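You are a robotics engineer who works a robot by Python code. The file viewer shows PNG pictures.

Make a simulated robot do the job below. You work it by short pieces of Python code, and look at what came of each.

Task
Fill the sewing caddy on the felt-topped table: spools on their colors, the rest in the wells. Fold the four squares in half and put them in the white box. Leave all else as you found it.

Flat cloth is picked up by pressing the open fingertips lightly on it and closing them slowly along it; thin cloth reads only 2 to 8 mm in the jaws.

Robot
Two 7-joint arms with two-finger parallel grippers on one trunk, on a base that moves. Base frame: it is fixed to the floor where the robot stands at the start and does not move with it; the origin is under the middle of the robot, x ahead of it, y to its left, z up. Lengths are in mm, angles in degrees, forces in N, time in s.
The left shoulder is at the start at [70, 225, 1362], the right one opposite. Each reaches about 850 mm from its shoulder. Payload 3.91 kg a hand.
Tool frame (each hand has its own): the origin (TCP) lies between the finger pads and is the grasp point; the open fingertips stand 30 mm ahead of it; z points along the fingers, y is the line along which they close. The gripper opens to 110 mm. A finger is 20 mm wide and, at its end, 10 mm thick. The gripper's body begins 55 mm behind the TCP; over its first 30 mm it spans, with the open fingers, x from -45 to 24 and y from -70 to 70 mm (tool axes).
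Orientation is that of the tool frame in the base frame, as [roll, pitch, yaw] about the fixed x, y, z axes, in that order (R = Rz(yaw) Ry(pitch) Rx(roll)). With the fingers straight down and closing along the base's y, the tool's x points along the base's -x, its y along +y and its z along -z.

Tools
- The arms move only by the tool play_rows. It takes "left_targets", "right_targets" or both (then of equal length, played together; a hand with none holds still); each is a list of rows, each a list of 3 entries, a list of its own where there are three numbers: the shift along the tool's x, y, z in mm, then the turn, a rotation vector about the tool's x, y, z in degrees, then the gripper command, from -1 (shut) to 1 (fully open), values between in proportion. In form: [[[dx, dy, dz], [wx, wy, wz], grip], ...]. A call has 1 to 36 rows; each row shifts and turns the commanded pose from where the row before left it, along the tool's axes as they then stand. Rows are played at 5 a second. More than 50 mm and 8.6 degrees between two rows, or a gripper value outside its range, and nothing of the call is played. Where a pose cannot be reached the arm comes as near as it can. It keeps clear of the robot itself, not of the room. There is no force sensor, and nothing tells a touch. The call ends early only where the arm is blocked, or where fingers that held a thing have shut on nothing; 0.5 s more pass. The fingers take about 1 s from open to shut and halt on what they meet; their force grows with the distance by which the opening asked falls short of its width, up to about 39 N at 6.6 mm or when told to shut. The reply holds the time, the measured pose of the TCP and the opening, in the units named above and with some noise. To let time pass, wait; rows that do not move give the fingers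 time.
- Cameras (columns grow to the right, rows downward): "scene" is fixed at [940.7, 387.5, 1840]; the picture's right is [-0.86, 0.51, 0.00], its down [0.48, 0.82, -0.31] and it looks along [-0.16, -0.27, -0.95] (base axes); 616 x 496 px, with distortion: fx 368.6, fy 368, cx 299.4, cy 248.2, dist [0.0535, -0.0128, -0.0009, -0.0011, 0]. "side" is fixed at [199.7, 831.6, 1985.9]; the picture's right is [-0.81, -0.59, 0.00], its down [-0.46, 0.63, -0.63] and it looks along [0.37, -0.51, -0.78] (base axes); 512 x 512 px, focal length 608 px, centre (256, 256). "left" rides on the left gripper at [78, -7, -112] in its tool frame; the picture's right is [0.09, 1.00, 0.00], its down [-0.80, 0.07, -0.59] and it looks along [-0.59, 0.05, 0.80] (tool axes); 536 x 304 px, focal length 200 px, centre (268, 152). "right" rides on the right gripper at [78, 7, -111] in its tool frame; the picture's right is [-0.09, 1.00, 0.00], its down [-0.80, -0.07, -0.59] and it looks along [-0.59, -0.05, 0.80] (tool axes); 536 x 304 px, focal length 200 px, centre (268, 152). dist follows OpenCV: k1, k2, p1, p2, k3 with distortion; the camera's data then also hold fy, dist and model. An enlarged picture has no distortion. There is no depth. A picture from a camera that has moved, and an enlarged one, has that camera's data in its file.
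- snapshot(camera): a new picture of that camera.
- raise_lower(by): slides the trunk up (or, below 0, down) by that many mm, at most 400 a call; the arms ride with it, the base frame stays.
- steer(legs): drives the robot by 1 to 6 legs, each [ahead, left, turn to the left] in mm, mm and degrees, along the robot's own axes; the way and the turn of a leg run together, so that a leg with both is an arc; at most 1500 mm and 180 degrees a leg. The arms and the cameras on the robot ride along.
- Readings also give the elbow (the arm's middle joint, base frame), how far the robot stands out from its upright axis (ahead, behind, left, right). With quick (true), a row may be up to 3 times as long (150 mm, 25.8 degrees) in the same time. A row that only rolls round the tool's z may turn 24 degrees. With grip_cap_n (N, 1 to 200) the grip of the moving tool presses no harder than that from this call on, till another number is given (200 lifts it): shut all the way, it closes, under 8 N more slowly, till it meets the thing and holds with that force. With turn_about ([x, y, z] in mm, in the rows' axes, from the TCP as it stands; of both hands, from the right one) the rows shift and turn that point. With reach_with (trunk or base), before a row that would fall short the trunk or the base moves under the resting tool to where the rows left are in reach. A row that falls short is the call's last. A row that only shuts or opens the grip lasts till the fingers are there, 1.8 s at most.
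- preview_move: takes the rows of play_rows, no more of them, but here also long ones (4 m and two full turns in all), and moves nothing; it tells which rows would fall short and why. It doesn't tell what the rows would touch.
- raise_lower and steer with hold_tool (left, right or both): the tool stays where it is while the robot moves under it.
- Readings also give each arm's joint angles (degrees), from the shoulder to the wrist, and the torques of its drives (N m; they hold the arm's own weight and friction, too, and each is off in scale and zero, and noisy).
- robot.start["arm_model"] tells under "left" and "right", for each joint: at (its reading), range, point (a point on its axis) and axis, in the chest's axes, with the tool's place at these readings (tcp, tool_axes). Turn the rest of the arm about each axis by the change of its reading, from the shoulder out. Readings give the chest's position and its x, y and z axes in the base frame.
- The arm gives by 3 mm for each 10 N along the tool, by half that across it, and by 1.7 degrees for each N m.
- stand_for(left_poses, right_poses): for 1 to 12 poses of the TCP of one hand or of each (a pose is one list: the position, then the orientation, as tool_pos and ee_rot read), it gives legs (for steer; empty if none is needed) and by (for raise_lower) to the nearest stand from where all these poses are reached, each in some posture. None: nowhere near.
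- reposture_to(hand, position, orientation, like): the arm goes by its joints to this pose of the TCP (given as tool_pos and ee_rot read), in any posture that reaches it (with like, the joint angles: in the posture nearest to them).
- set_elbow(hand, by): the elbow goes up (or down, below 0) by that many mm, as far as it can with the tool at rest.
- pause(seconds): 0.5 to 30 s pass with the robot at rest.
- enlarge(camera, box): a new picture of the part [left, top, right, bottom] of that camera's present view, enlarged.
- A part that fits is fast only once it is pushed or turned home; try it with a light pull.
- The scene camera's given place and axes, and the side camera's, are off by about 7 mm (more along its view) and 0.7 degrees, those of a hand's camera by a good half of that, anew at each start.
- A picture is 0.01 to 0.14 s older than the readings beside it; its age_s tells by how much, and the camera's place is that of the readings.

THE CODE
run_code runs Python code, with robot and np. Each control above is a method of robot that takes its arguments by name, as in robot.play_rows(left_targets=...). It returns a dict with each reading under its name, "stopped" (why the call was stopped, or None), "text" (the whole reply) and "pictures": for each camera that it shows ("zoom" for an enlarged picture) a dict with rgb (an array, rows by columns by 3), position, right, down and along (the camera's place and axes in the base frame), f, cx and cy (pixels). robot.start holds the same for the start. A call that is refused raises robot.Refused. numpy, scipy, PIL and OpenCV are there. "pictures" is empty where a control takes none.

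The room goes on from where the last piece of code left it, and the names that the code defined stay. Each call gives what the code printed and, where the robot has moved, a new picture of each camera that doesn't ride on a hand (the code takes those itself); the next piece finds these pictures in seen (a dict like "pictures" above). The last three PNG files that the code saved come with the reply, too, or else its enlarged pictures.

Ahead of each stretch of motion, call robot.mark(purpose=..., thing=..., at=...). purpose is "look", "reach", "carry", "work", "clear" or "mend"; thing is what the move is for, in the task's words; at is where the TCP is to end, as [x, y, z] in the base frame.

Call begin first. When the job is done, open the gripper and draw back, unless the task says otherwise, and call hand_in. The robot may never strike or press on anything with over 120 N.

Request:
begin()

```text
The code runs in /workdir/runs/start0.
t: 0.0
left_tool_pos: [459.4, 149.7, 921.9]
left_ee_rot: [179.9, 0.0, 179.9]
left_width: 110.0
left_joint angles: [3.4, -5.3, -2.4, 97.0, -26.6, -101.7, 28.8]
left_joint torques: [7.88, -2.14, -0.66, 7.67, 0.04, 0.09, -0.12]
left_elbow: [108.0, 196.0, 1065.0]
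right_tool_pos: [391.7, -208.1, 1029.9]
right_ee_rot: [179.9, -0.1, -180.0]
right_width: 110.0
right_joint angles: [95.3, 53.0, -110.1, 119.2, -74.5, -4.9, 155.0]
right_joint torques: [13.51, -0.91, 8.18, 0.11, 0.11, 0.04, 0.08]
right_elbow: [265.0, -453.0, 1373.0]
trunk travel left (down, up): [-857.0, 83.0]
robot x, y, heading: [0.8, 0.9, 0.1]
stands out: [510.0, 260.0, 280.0, 530.0]
chest position: [4.7, -1.2, 1362.1]
chest axes: [[1.0, 0.0, -0.0035], [0.0, 1.0, 0.0008], [0.0035, -0.0008, 1.0]]
at 0 s; pictures: scene, side
```

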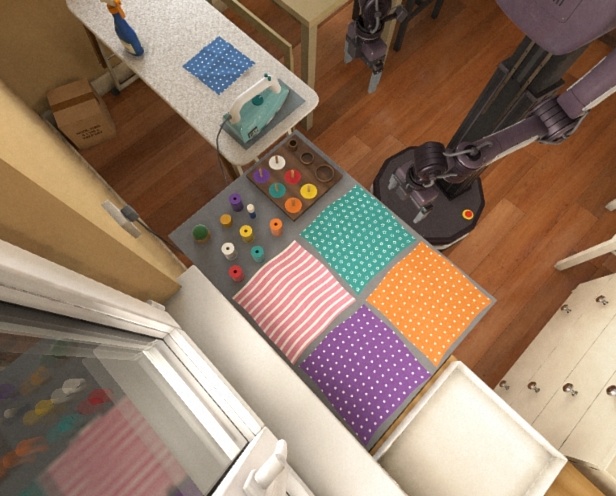

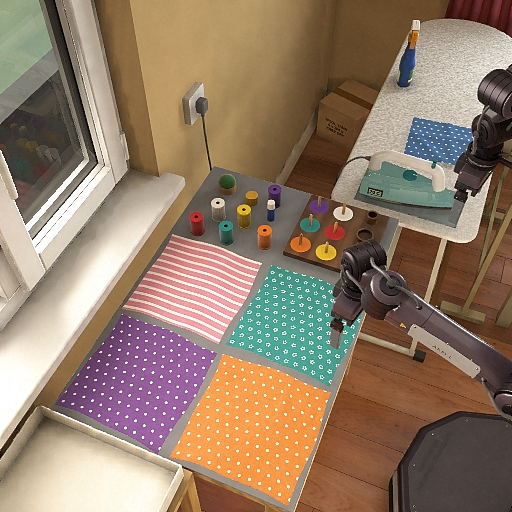

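```python
import json
print({k:(v if k not in('pictures','text') else '...') for k,v in robot.start.items()})
for k,v in robot.start['pictures'].items():
    print(k,{a:b for a,b in v.items() if a!='rgb'})
z1=robot.enlarge(camera='scene',box=[170,120,350,300])
z2=robot.enlarge(camera='side',box=[170,150,400,290])
for z in (z1,z2):
    print({a:b for a,b in z['pictures']['zoom'].items() if a!='rgb'}, z['pictures']['zoom']['rgb'].shape)
```

```text
{'stopped': None, 'text': '...', 't': 0.0, 'left_tool_pos': [459.4, 149.7, 921.9], 'left_ee_rot': [179.9, 0.0, 179.9], 'left_width': 110.0, 'left_joint angles': [3.4, -5.3, -2.4, 97.0, -26.6, -101.7, 28.8], 'left_joint torques': [7.88, -2.14, -0.66, 7.67, 0.04, 0.09, -0.12], 'left_elbow': [108.0, 196.0, 1065.0], 'right_tool_pos': [391.7, -208.1, 1029.9], 'right_ee_rot': [179.9, -0.1, -180.0], 'right_width': 110.0, 'right_joint angles': [95.3, 53.0, -110.1, 119.2, -74.5, -4.9, 155.0], 'right_joint torques': [13.51, -0.91, 8.18, 0.11, 0.11, 0.04, 0.08], 'right_elbow': [265.0, -453.0, 1373.0], 'trunk travel left (down, up)': [-857.0, 83.0], 'robot x, y, heading': [0.8, 0.9, 0.1], 'stands out': [510.0, 260.0, 280.0, 530.0], 'chest position': [4.7, -1.2, 1362.1], 'chest axes': [[1.0, 0.0, -0.0035], [0.0, 1.0, 0.0008], [0.0035, -0.0008, 1.0]], 'pictures': '...', 'arm_model': {'left': {'at': [3.42, -5.32, -2.39, 96.99, -26.63, -101.68, 28.81], 'range': [[-66.0, 170.0], [-23.0, 147.0], [-147.0, 147.0], [2.0, 144.0], [-84.0, 84.0], [-115.0, 115.0], [-172.0, 172.0]], 'point': [[65.3, 156.2, 0.3], [65.3, 226.2, 0.2], [70.9, 217.7, -89.2], [104.1, 197.3, -296.5], [387.6, 186.8, -262.7], [451.8, 151.3, -247.1], [452.1, 151.3, -302.1]], 'axis': [[0.0, -1.0, 0.0008], [0.998, 0.0001, 0.0631], [-0.0628, 0.0936, 0.9936], [-0.0475, -0.9947, 0.0907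], [-0.1836, 0.0979, 0.9781], [-0.4826, -0.8758, -0.0029], [-0.0064, 0.0002, 1.0]], 'slides': [False, False, False, False, False, False, False], 'tcp': [453.0, 151.3, -437.1], 'tool_axes': [[-1.0, 0.0009, -0.0064], [0.0009, 1.0, -0.0002], [0.0064, -0.0002, -1.0]]}, 'right': {'at': [95.29, 53.02, -110.05, 119.25, -74.55, -4.94, 155.04], 'range': [[-66.0, 170.0], [-23.0, 147.0], [-147.0, 147.0], [2.0, 144.0], [-84.0, 84.0], [-115.0, 115.0], [-172.0, 172.0]], 'point': [[65.3, -153.8, 0.6], [65.3, -223.8, 0.6], [119.2, -295.7, 5.8], [260.5, -452.2, 12.7], [389.1, -208.9, -64.2], [383.6, -206.2, -139.0], [383.9, -206.3, -194.0]], 'axis': [[0.0, -1.0, 0.0008], [0.0956, -0.0008, -0.9954], [0.5988, -0.7988, 0.0582], [0.1829, 0.2071, 0.9611], [0.9035, -0.4209, -0.0812], [0.4224, 0.9064, 0.0016], [0.0052, -0.0007, -1.0]], 'slides': [False, False, False, False, False, False, False], 'tcp': [384.6, -206.4, -329.0], 'tool_axes': [[-1.0, 0.0005, -0.0052], [0.0005, 1.0, -0.0007], [0.0052, -0.0007, -1.0]]}}}
scene {'position': array([ 940.7,  387.5, 1840. ]), 'right': array([-0.8611,  0.5085,  0.    ]), 'down': array([ 0.4835,  0.8188, -0.3096]), 'along': array([-0.1574, -0.2666, -0.9509]), 'f': 368.6, 'cx': 299.4, 'cy': 248.2, 'fy': 368.0, 'dist': array([ 0.0535, -0.0128, -0.0009, -0.0011,  0.    ]), 'model': 'radial', 'age_s': 0.063}
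right {'position': array([ 313.5, -200.9, 1141.9]), 'right': array([ 8.880e-02,  9.961e-01, -5.000e-04]), 'down': array([ 0.8021, -0.0712,  0.5929]), 'along': array([ 0.5905, -0.0531, -0.8053]), 'f': 200.5, 'cx': 268.0, 'cy': 152.0, 'age_s': 0.046}
left {'position': array([ 382.4,  142.2, 1034.4]), 'right': array([-8.680e-02,  9.962e-01,  3.000e-04]), 'down': array([0.8016, 0.0696, 0.5939]), 'along': array([ 0.5916,  0.0518, -0.8045]), 'f': 200.5, 'cx': 268.0, 'cy': 152.0, 'age_s': 0.045}
side {'position': array([ 199.7,  831.6, 1985.9]), 'right': array([-0.8092, -0.5875,  0.    ]), 'down': array([-0.4573,  0.6298, -0.6279]), 'along': array([ 0.3689, -0.5081, -0.7783]), 'f': 607.8, 'cx': 256.0, 'cy': 256.0, 'age_s': 0.071}
{'position': array([ 940.7,  387.5, 1840. ]), 'right': array([-0.8611,  0.5085,  0.    ]), 'down': array([ 0.4835,  0.8188, -0.3096]), 'along': array([-0.1574, -0.2666, -0.9509]), 'f': 1029.3, 'cx': 416.6, 'cy': 355.7, 'age_s': 0.063} (500, 616, 3)
{'position': array([ 199.7,  831.6, 1985.9]), 'right': array([-0.8092, -0.5875,  0.    ]), 'down': array([-0.4573,  0.6298, -0.6279]), 'along': array([ 0.3689, -0.5081, -0.7783]), 'f': 1353.0, 'cx': 191.4, 'cy': 336.1, 'age_s': 0.071} (512, 512, 3)
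at 0 s; pictures: 002_zoom.png, 003_zoom.png
```

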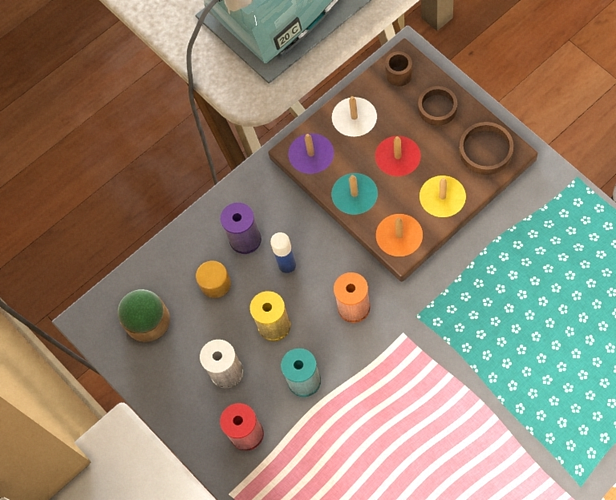

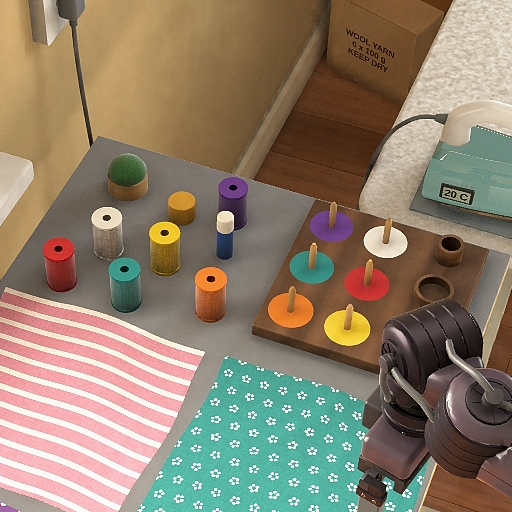

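```python
from PIL import Image
import cv2
P0={}
for c in ['left','right','scene','side']:
    P0[c]=robot.snapshot(camera=c)['pictures'][c]
for c in ['left','right']:
    im=Image.fromarray(P0[c]['rgb']); im.resize((im.width*2,im.height*2),Image.LANCZOS).save(f'{c}0.png')
im=Image.fromarray(P0['scene']['rgb']); im.resize((im.width*2,im.height*2),Image.LANCZOS).save(f'scene0.png')
```

```text
at 0 s; pictures: left0.png, right0.png, scene0.png
```

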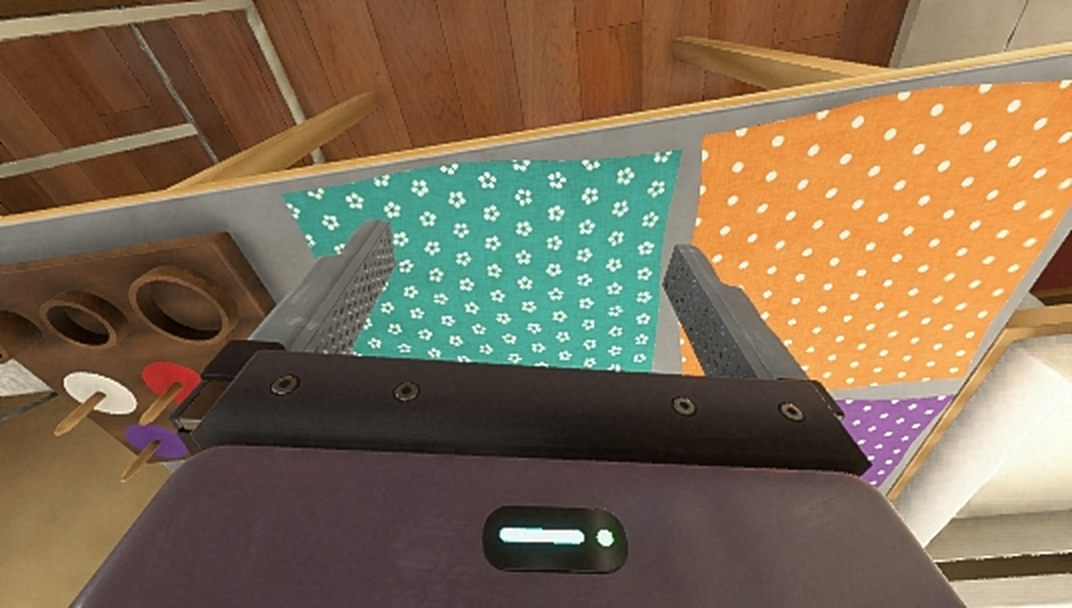

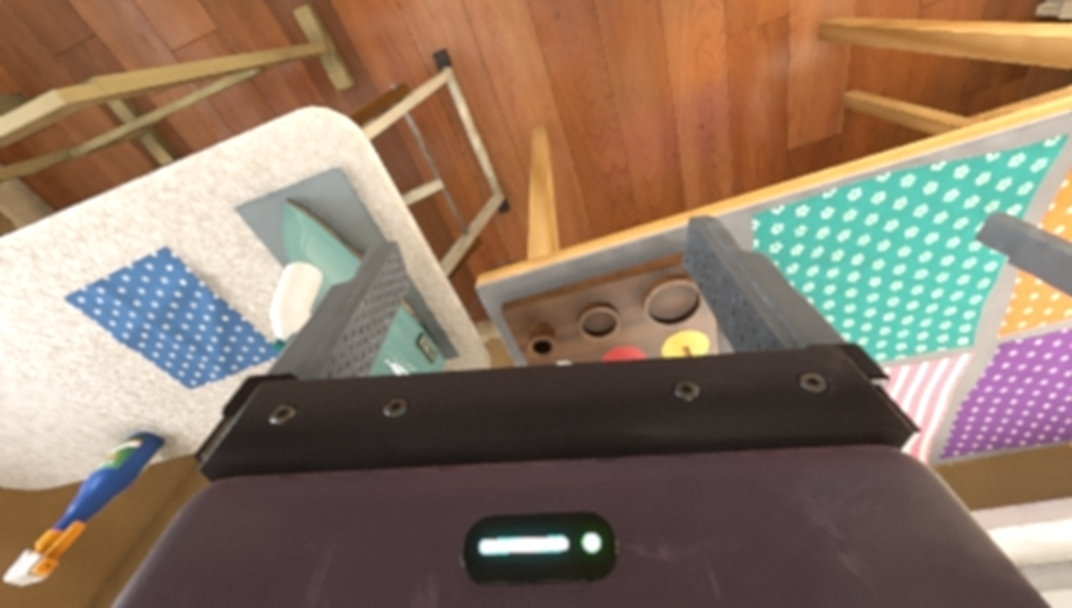

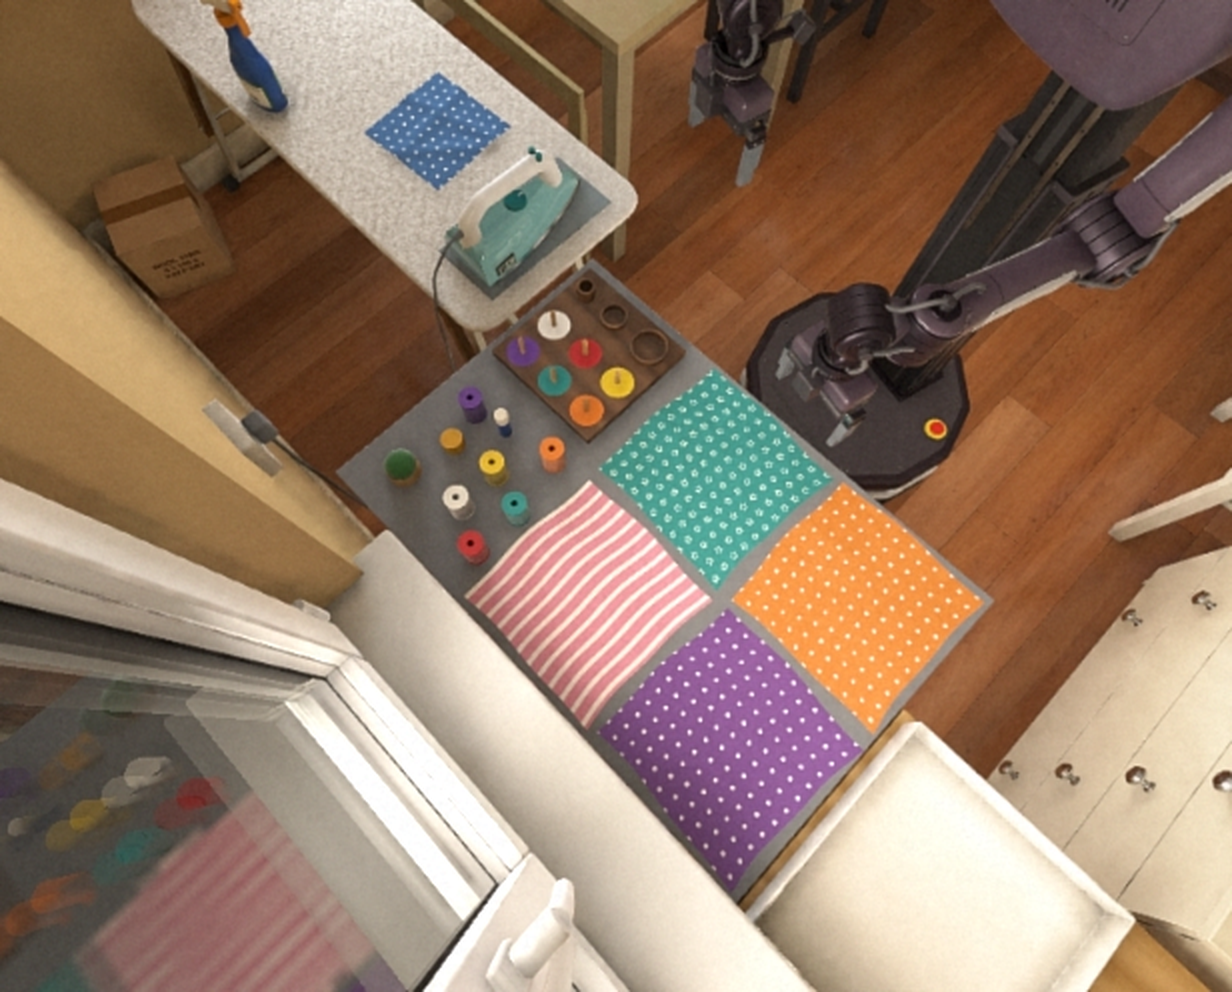

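```python
from scipy.spatial.transform import Rotation as Rot
from scipy.optimize import least_squares
def ray(c,u,v):
    fy=c.get('fy',c['f'])
    if 'dist' in c and c['dist'] is not None:
        K=np.array([[c['f'],0,c['cx']],[0,fy,c['cy']],[0,0,1.]])
        x,y=cv2.undistortPoints(np.array([[[u,v]]],float),K,np.array(c['dist'],float))[0,0]
    else:
        x,y=(u-c['cx'])/c['f'],(v-c['cy'])/fy
    d=x*np.array(c['right'])+y*np.array(c['down'])+np.array(c['along'])
    return np.array(c['position'],float),d/np.linalg.norm(d)
def proj(c,p):
    p=np.atleast_2d(np.array(p,float))-np.array(c['position'])
    z=p@np.array(c['along']); x=p@np.array(c['right'])/z; y=p@np.array(c['down'])/z
    if 'dist' in c and c['dist'] is not None:
        k1,k2,p1,p2,k3=c['dist']; r2=x*x+y*y; s=1+k1*r2+k2*r2*r2+k3*r2**3
        x,y=x*s+2*p1*x*y+p2*(r2+2*x*x), y*s+p1*(r2+2*y*y)+2*p2*x*y
    return np.squeeze(np.stack([c['f']*x+c['cx'],c.get('fy',c['f'])*y+c['cy']],-1))
def onz(c,u,v,z):
    o,d=ray(c,u,v); return o+d*(z-o[2])/d[2]
def tri(*obs):
    A=np.zeros((3,3));b=np.zeros(3);rs=[]
    for c,u,v in obs:
        o,d=ray(c,u,v);M=np.eye(3)-np.outer(d,d);A+=M;b+=M@o;rs.append((o,M))
    p=np.linalg.solve(A,b)
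    return p,[round(float(np.linalg.norm(M@(p-o))),1) for o,M in rs]
def zoom(cam,box):
    return robot.enlarge(camera=cam,box=list(box))['pictures']['zoom']
def save(c,name,s=1):
    im=Image.fromarray(c['rgb'] if isinstance(c,dict) else c)
    if s!=1: im=im.resize((int(im.width*s),int(im.height*s)),Image.LANCZOS)
    im.save(name)
np.set_printoptions(precision=1,suppress=True)
A1=z1['pictures']['zoom'];B1=z2['pictures']['zoom']
pairs={'table far right':((53,320),(99,137)),
'purple spool':((237,217),(233,187)),'orange spool':((350,287),(211,278)),'yellow spool':((267,307),(165,233)),
'white spool':((217,356),(107,218)),'teal spool':((298,365),(125,269)),'red spool':((238,420),(58,249)),
'pink corner':((404,333),(205,352)),'teal corner':((418,316),(226,357)),
'purple peg top':((308,136),(333,204)),'white peg top':((352,98),(388,220)),'orange peg top':((399,220),(293,288)),'yellow peg top':((443,179),(350,306)),
'small well':((398,62),(450,243)),'mid well':((437,102),(434,288)),'wax':((212,276),(181,203))}
for k,(a,b) in pairs.items():
    print(k,*tri((A1,*a),(B1,*b)))
ZA=zoom('scene',[240,125,350,225]); ZB=zoom('side',[280,185,390,295])
ZC=zoom('scene',[180,185,295,290]); ZD=zoom('side',[180,160,290,270])
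save(ZA,'a.png',2);save(ZB,'b.png',2);save(ZC,'c.png',2)
```

```text
table far right [1088.7 -172.   747.3] [7.9, 7.9]
purple spool [ 855.4 -148.   809.2] [7.4, 7.4]
orange spool [789.6  -9.9 813. ] [6.6, 6.6]
yellow spool [876.6 -36.8 810.4] [7.4, 7.4]
white spool [947.6 -14.9 810.9] [7.9, 7.9]
teal spool [879.1  38.  812.8] [7.7, 7.7]
red spool [960.8  60.  814.7] [7.2, 7.2]
pink corner [756.8  47.9 759.1] [7.1, 7.1]
teal corner [733.2  38.6 758.1] [6.6, 6.6]
purple peg top [ 740.  -195.6  810. ] [6.4, 6.4]
white peg top [ 672.8 -213.3  808.7] [5.9, 5.9]
orange peg top [704.3 -51.6 813.6] [7.0, 7.0]
yellow peg top [637.3 -69.2 812.5] [5.6, 5.6]
small well [ 598.6 -235.9  795.4] [6.0, 6.0]
mid well [ 582.7 -172.4  783.6] [6.0, 6.0]
wax [ 910.2 -114.5  776.6] [7.5, 7.5]
at 0 s; pictures: a.png, b.png, c.png
```

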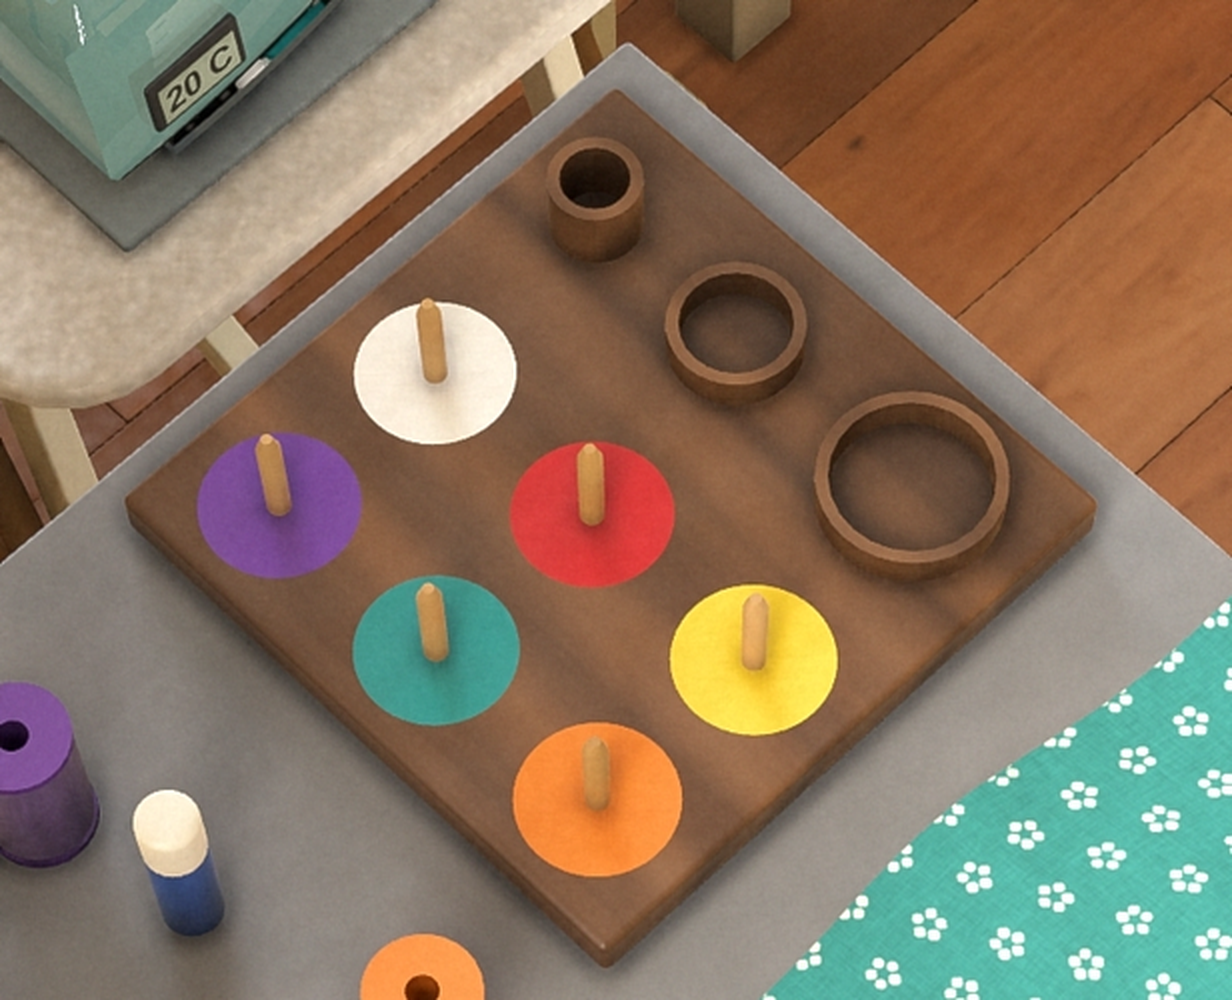

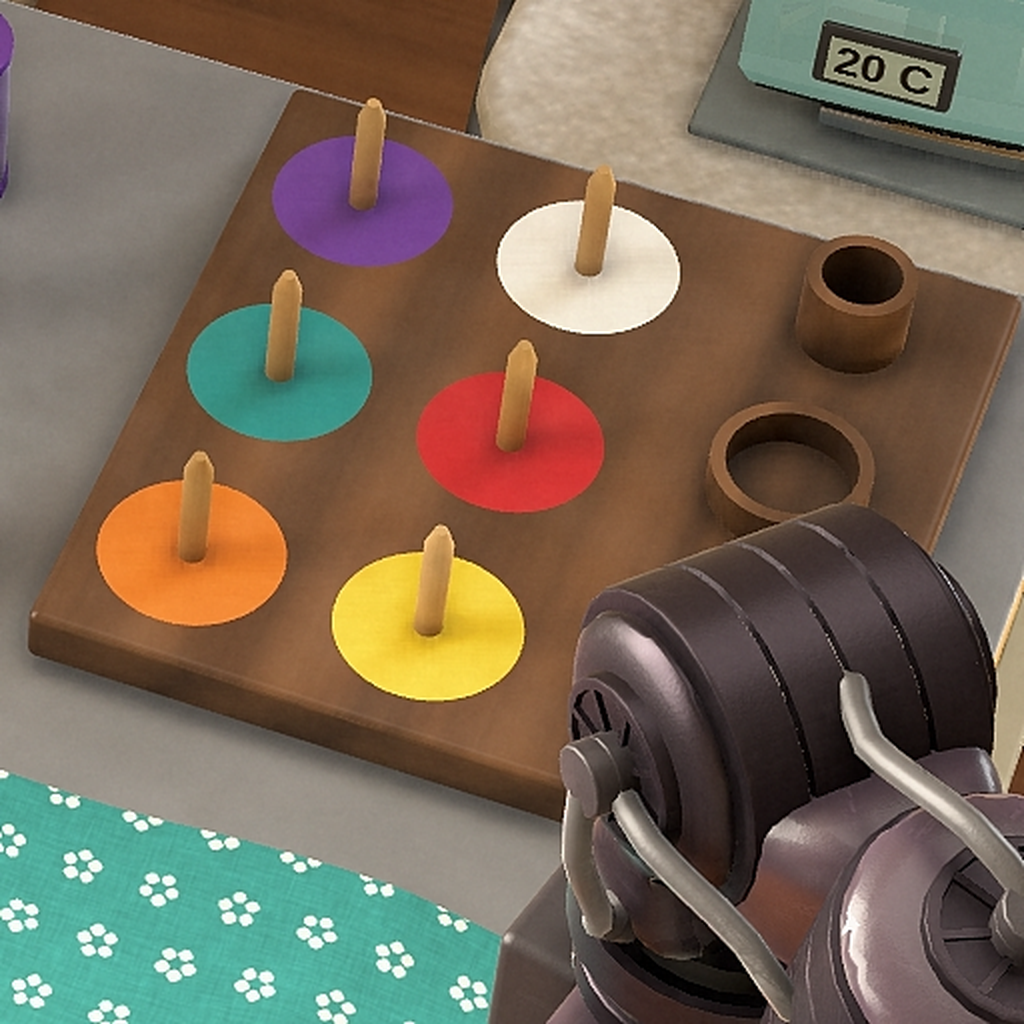

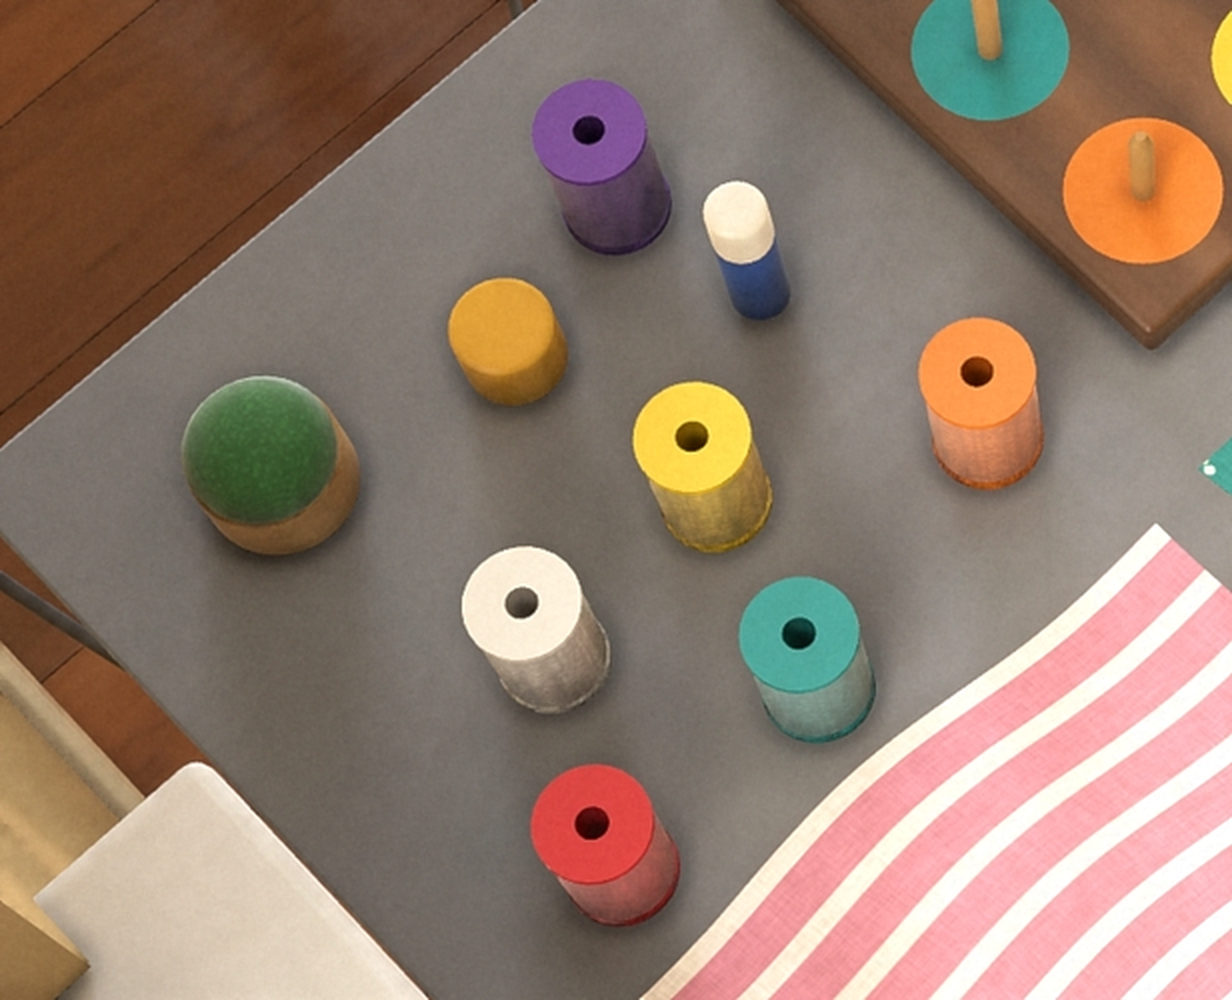

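```python
ZR=zoom('right',[230,100,390,195]); ZL=zoom('left',[0,90,160,250])
save(ZD,'a.png',2);save(ZR,'b.png',2);save(ZL,'c.png',2)
for z in (ZR,ZL): print({a:b for a,b in z.items() if a!='rgb'}, z['rgb'].shape)
```

```text
{'position': array([ 313.5, -200.9, 1141.9]), 'right': array([ 0.1,  1. , -0. ]), 'down': array([ 0.8, -0.1,  0.6]), 'along': array([ 0.6, -0.1, -0.8]), 'f': 641.7, 'cx': 133.6, 'cy': 166.4, 'age_s': 0.046} (304, 536, 3)
{'position': array([ 382.4,  142.2, 1034.4]), 'right': array([-0.1,  1. ,  0. ]), 'down': array([0.8, 0.1, 0.6]), 'along': array([ 0.6,  0.1, -0.8]), 'f': 381.0, 'cx': 509.2, 'cy': 117.8, 'age_s': 0.045} (304, 536, 3)
at 0 s; pictures: a.png, b.png, c.png
```

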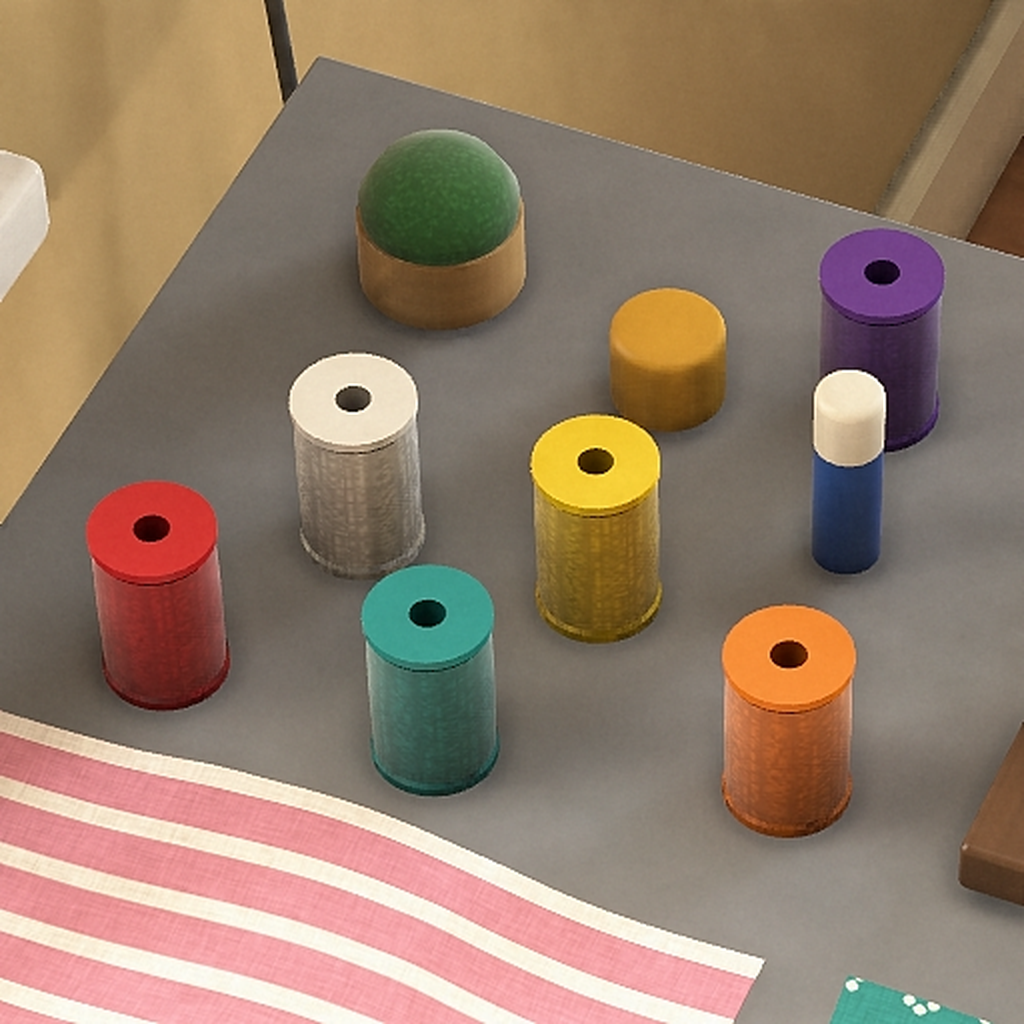

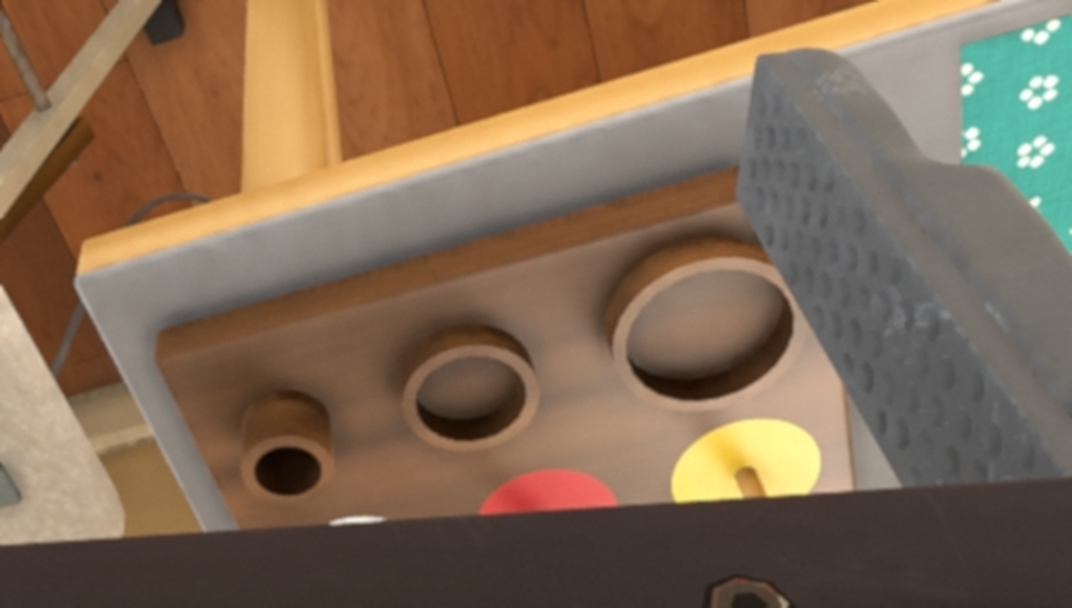

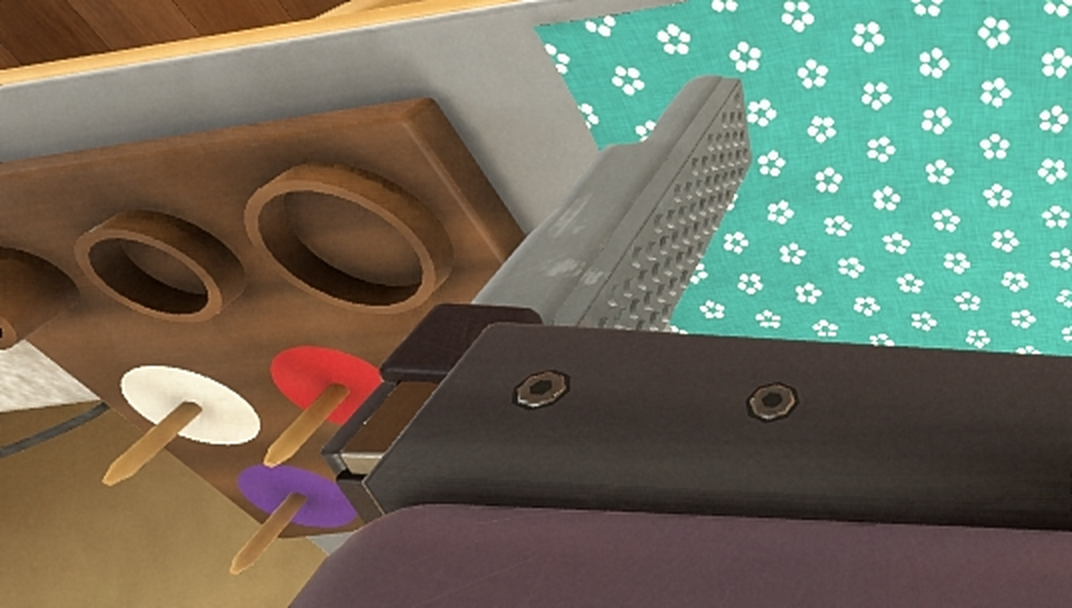

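```python
np.set_printoptions(precision=2,suppress=True)
G1=zoom('scene',[372,150,462,230]); G2=zoom('scene',[320,25,410,105]); G3=zoom('side',[310,270,395,355]); G4=zoom('side',[430,130,512,212])
def Rm(rpy): return Rot.from_euler('xyz',rpy,degrees=True).as_matrix()
def tips(pos,rpy,w):
    R=Rm(rpy); out=[]
    for s in (-1,1):
        for x in (-10,10):
            for y in (w/2,w/2+10):
                out.append(np.array(pos)+R@np.array([x,s*y,30]))
    return np.array(out)
def draw(c,pts,s=2,col=(0,255,0)):
    im=cv2.resize(c['rgb'],None,fx=s,fy=s,interpolation=cv2.INTER_CUBIC)
    for u,v in np.atleast_2d(proj(c,pts)):
        cv2.circle(im,(int(round(u*s)),int(round(v*s))),2,col,-1)
    return im
S=robot.start
TL=tips(S['left_tool_pos'],S['left_ee_rot'],110);TR=tips(S['right_tool_pos'],S['right_ee_rot'],110)
save(draw(G1,TL),'a.png');save(draw(G2,TR),'b.png');save(np.hstack([draw(G3,TL,1.5),draw(G4,TR,1.5)]),'c.png')
```

```text
at 0 s; pictures: a.png, b.png, c.png
```

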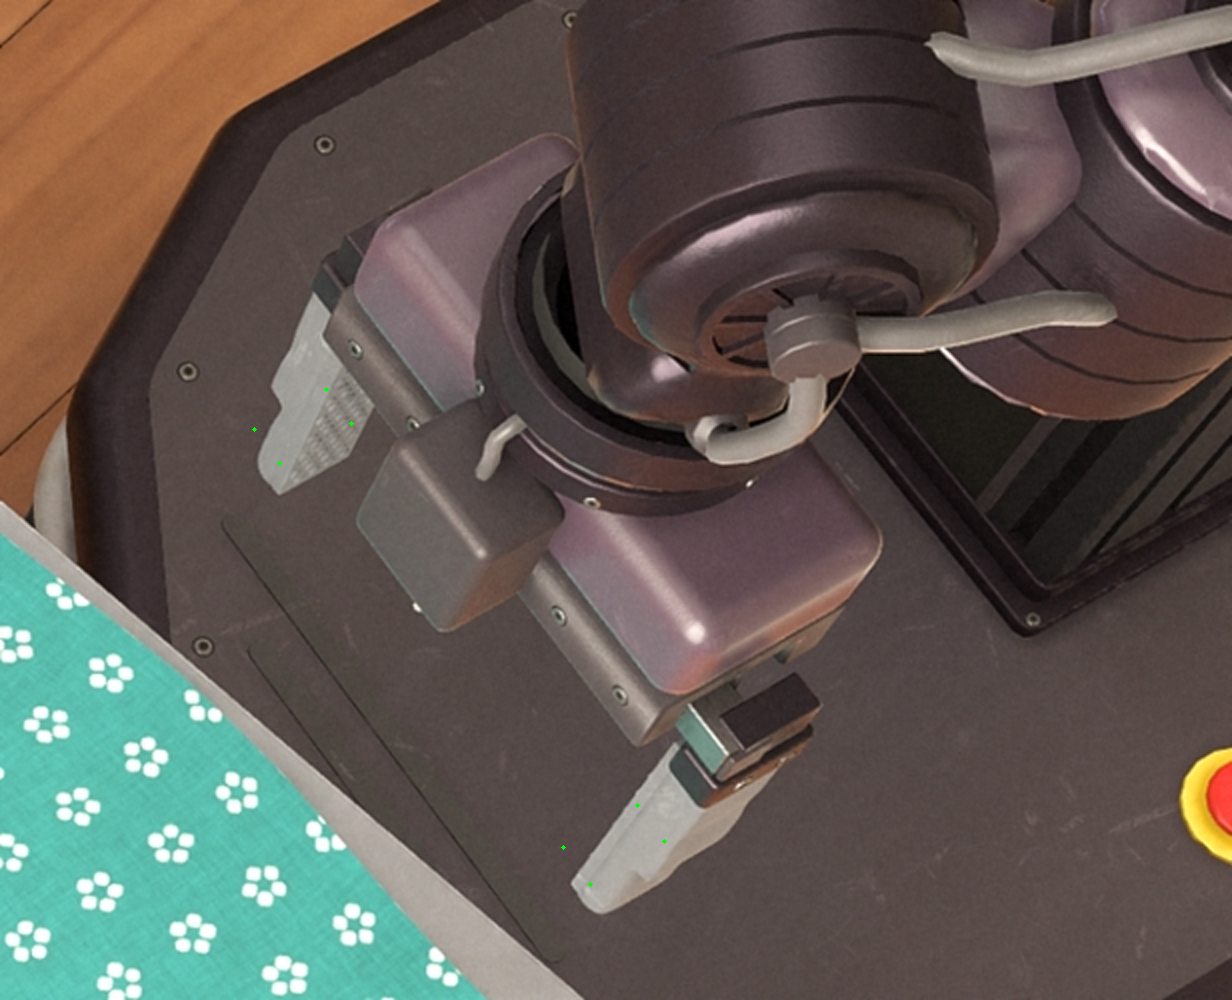

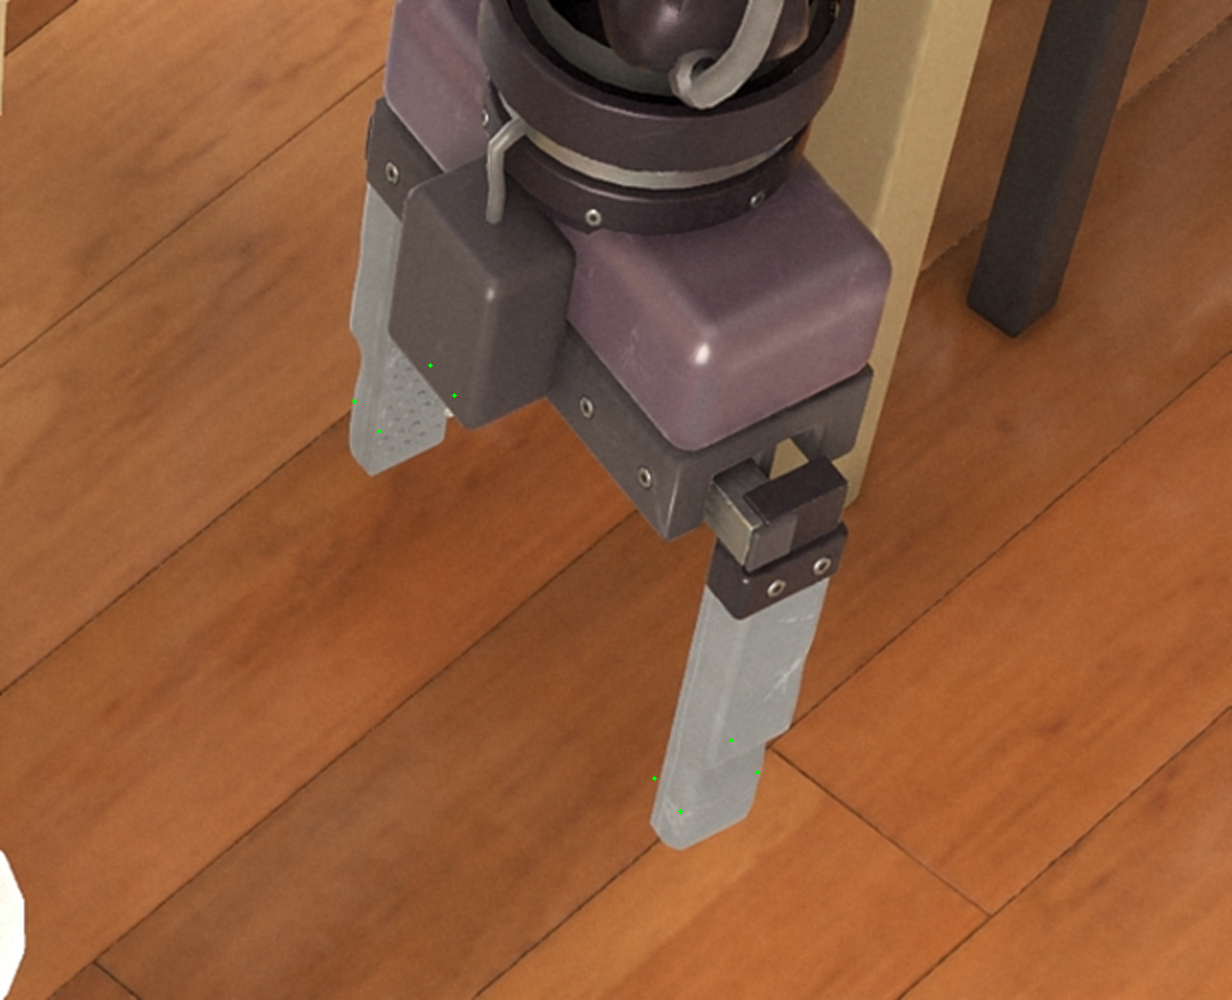

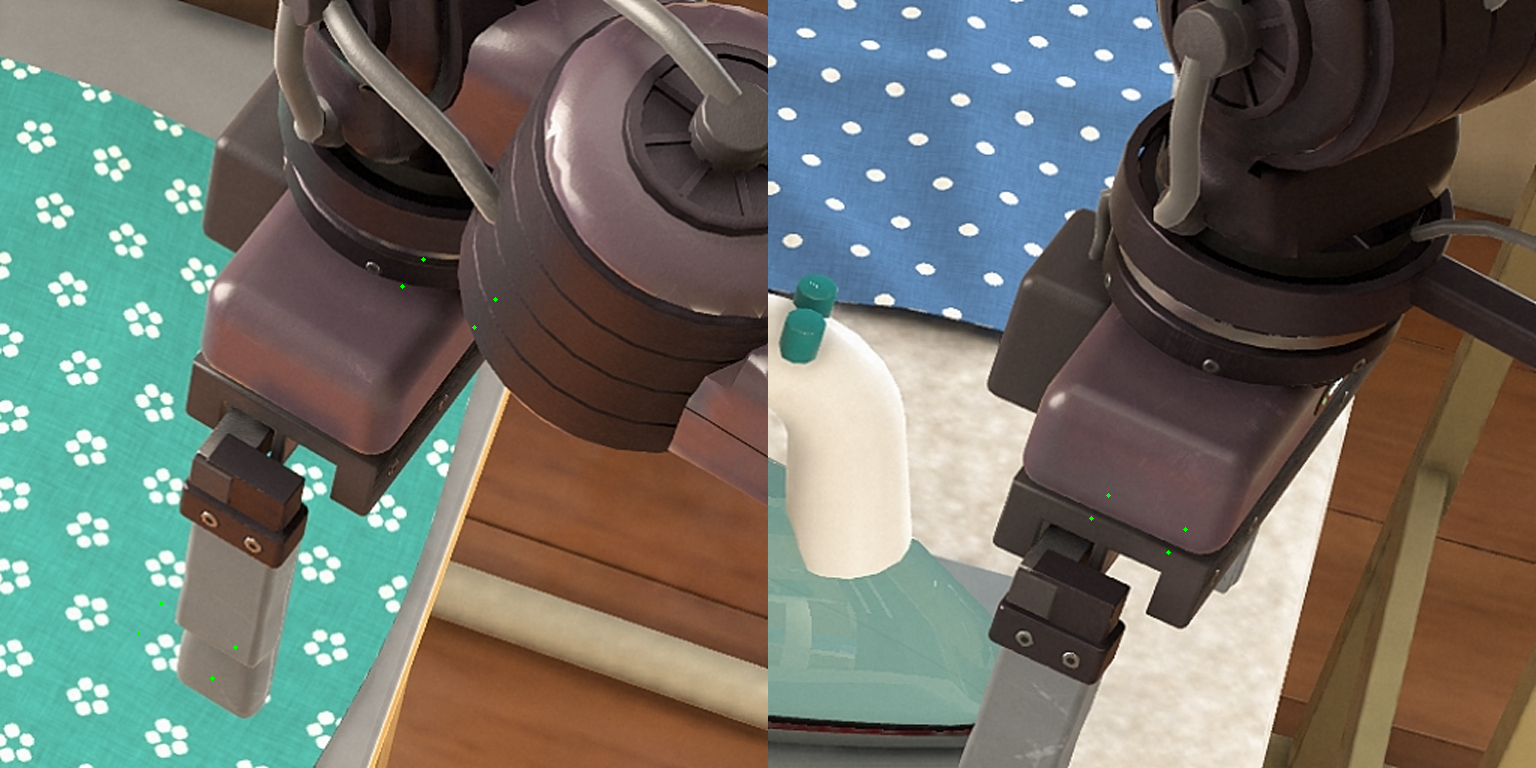

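```python
G4=zoom('side',[430,145,512,227])
HL=zoom('left',[120,90,420,260]); HR=zoom('right',[120,90,420,260])
save(np.hstack([cv2.resize(G3['rgb'],None,fx=1.5,fy=1.5,interpolation=cv2.INTER_CUBIC),cv2.resize(G4['rgb'],None,fx=1.5,fy=1.5,interpolation=cv2.INTER_CUBIC)]),'a.png')
save(HL,'b.png',2);save(HR,'c.png',2)
```

```text
at 0 s; pictures: a.png, b.png, c.png
```

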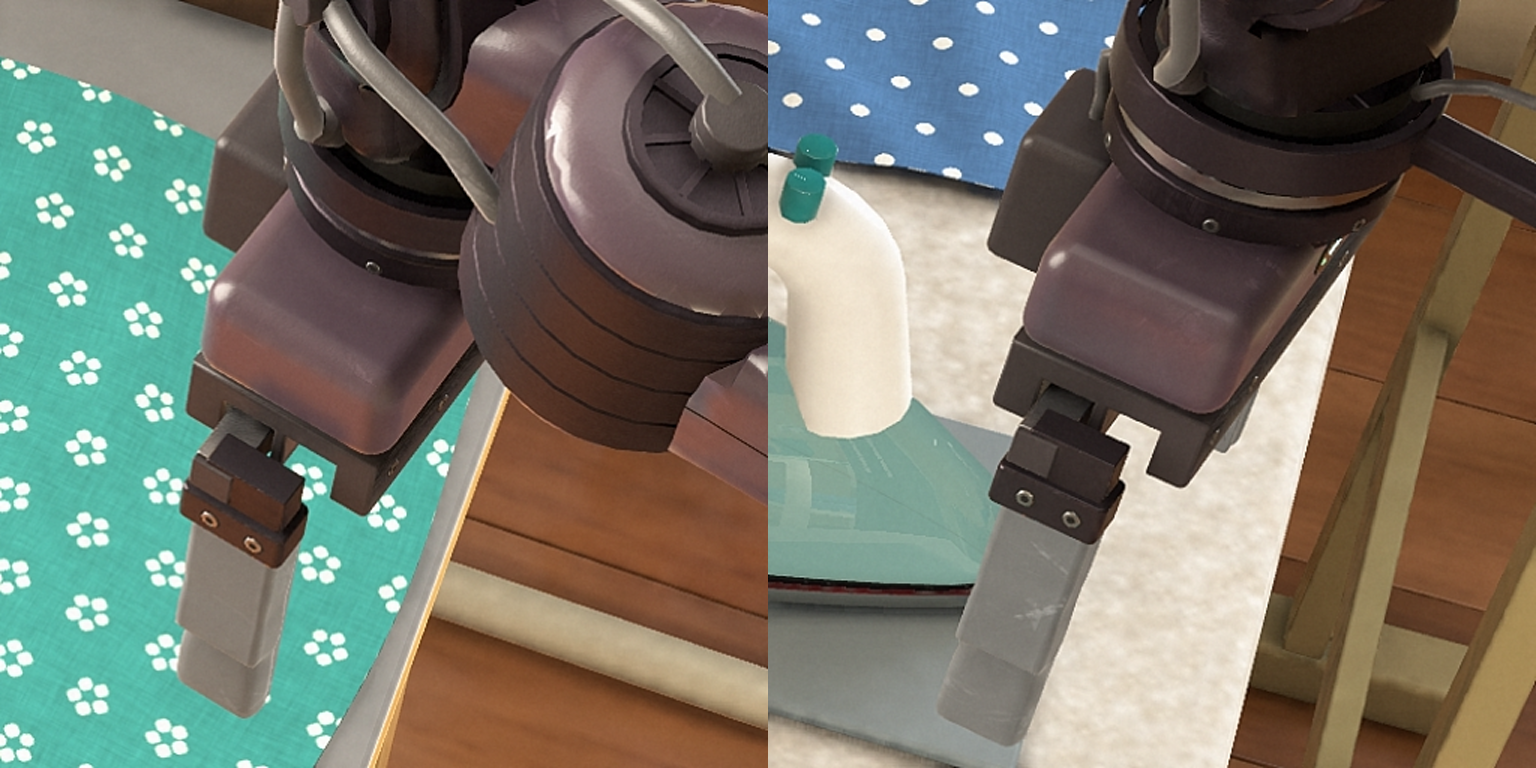

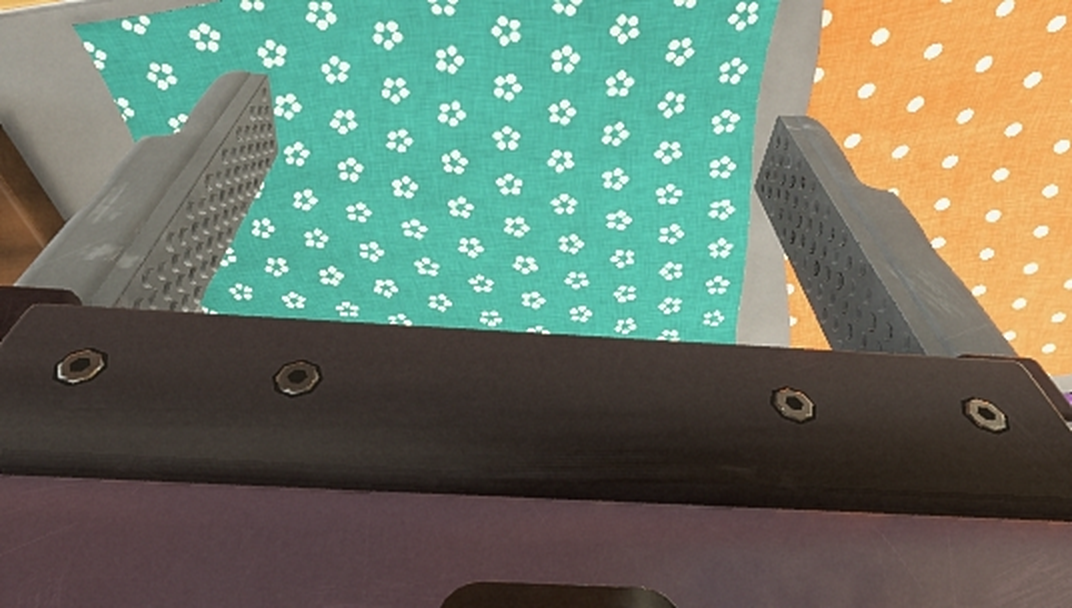

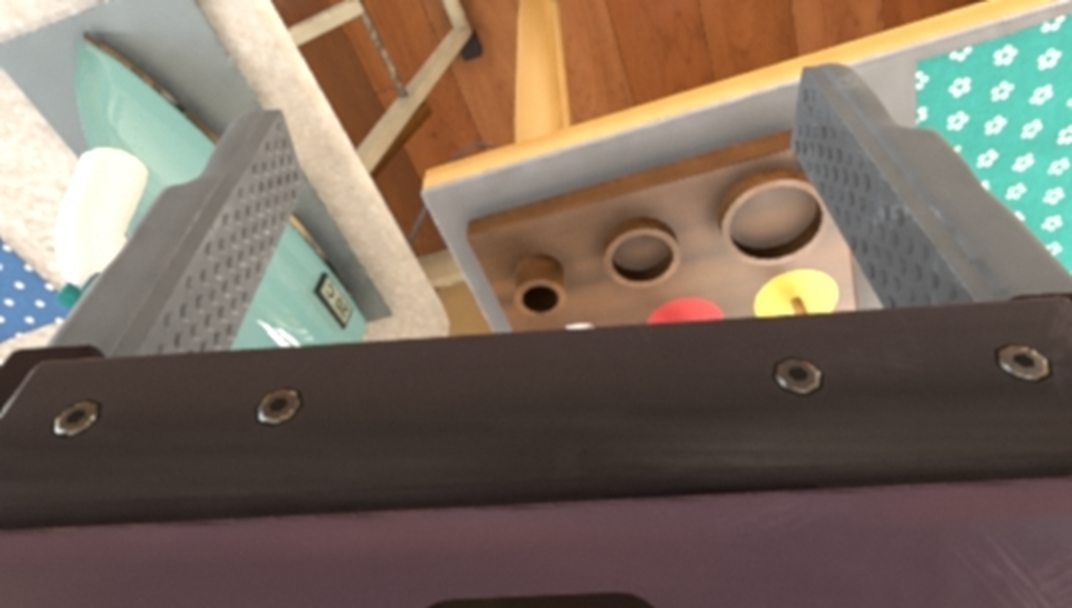

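```python
C1=zoom('scene',[220,170,510,460]); C2=zoom('side',[40,200,380,512]); C3=zoom('scene',[350,330,590,496]); C4=zoom('side',[0,330,240,512])
save(C1,'a.png',2);save(C2,'b.png',2);save(C3,'c.png',2)
```

```text
at 0 s; pictures: a.png, b.png, c.png
```

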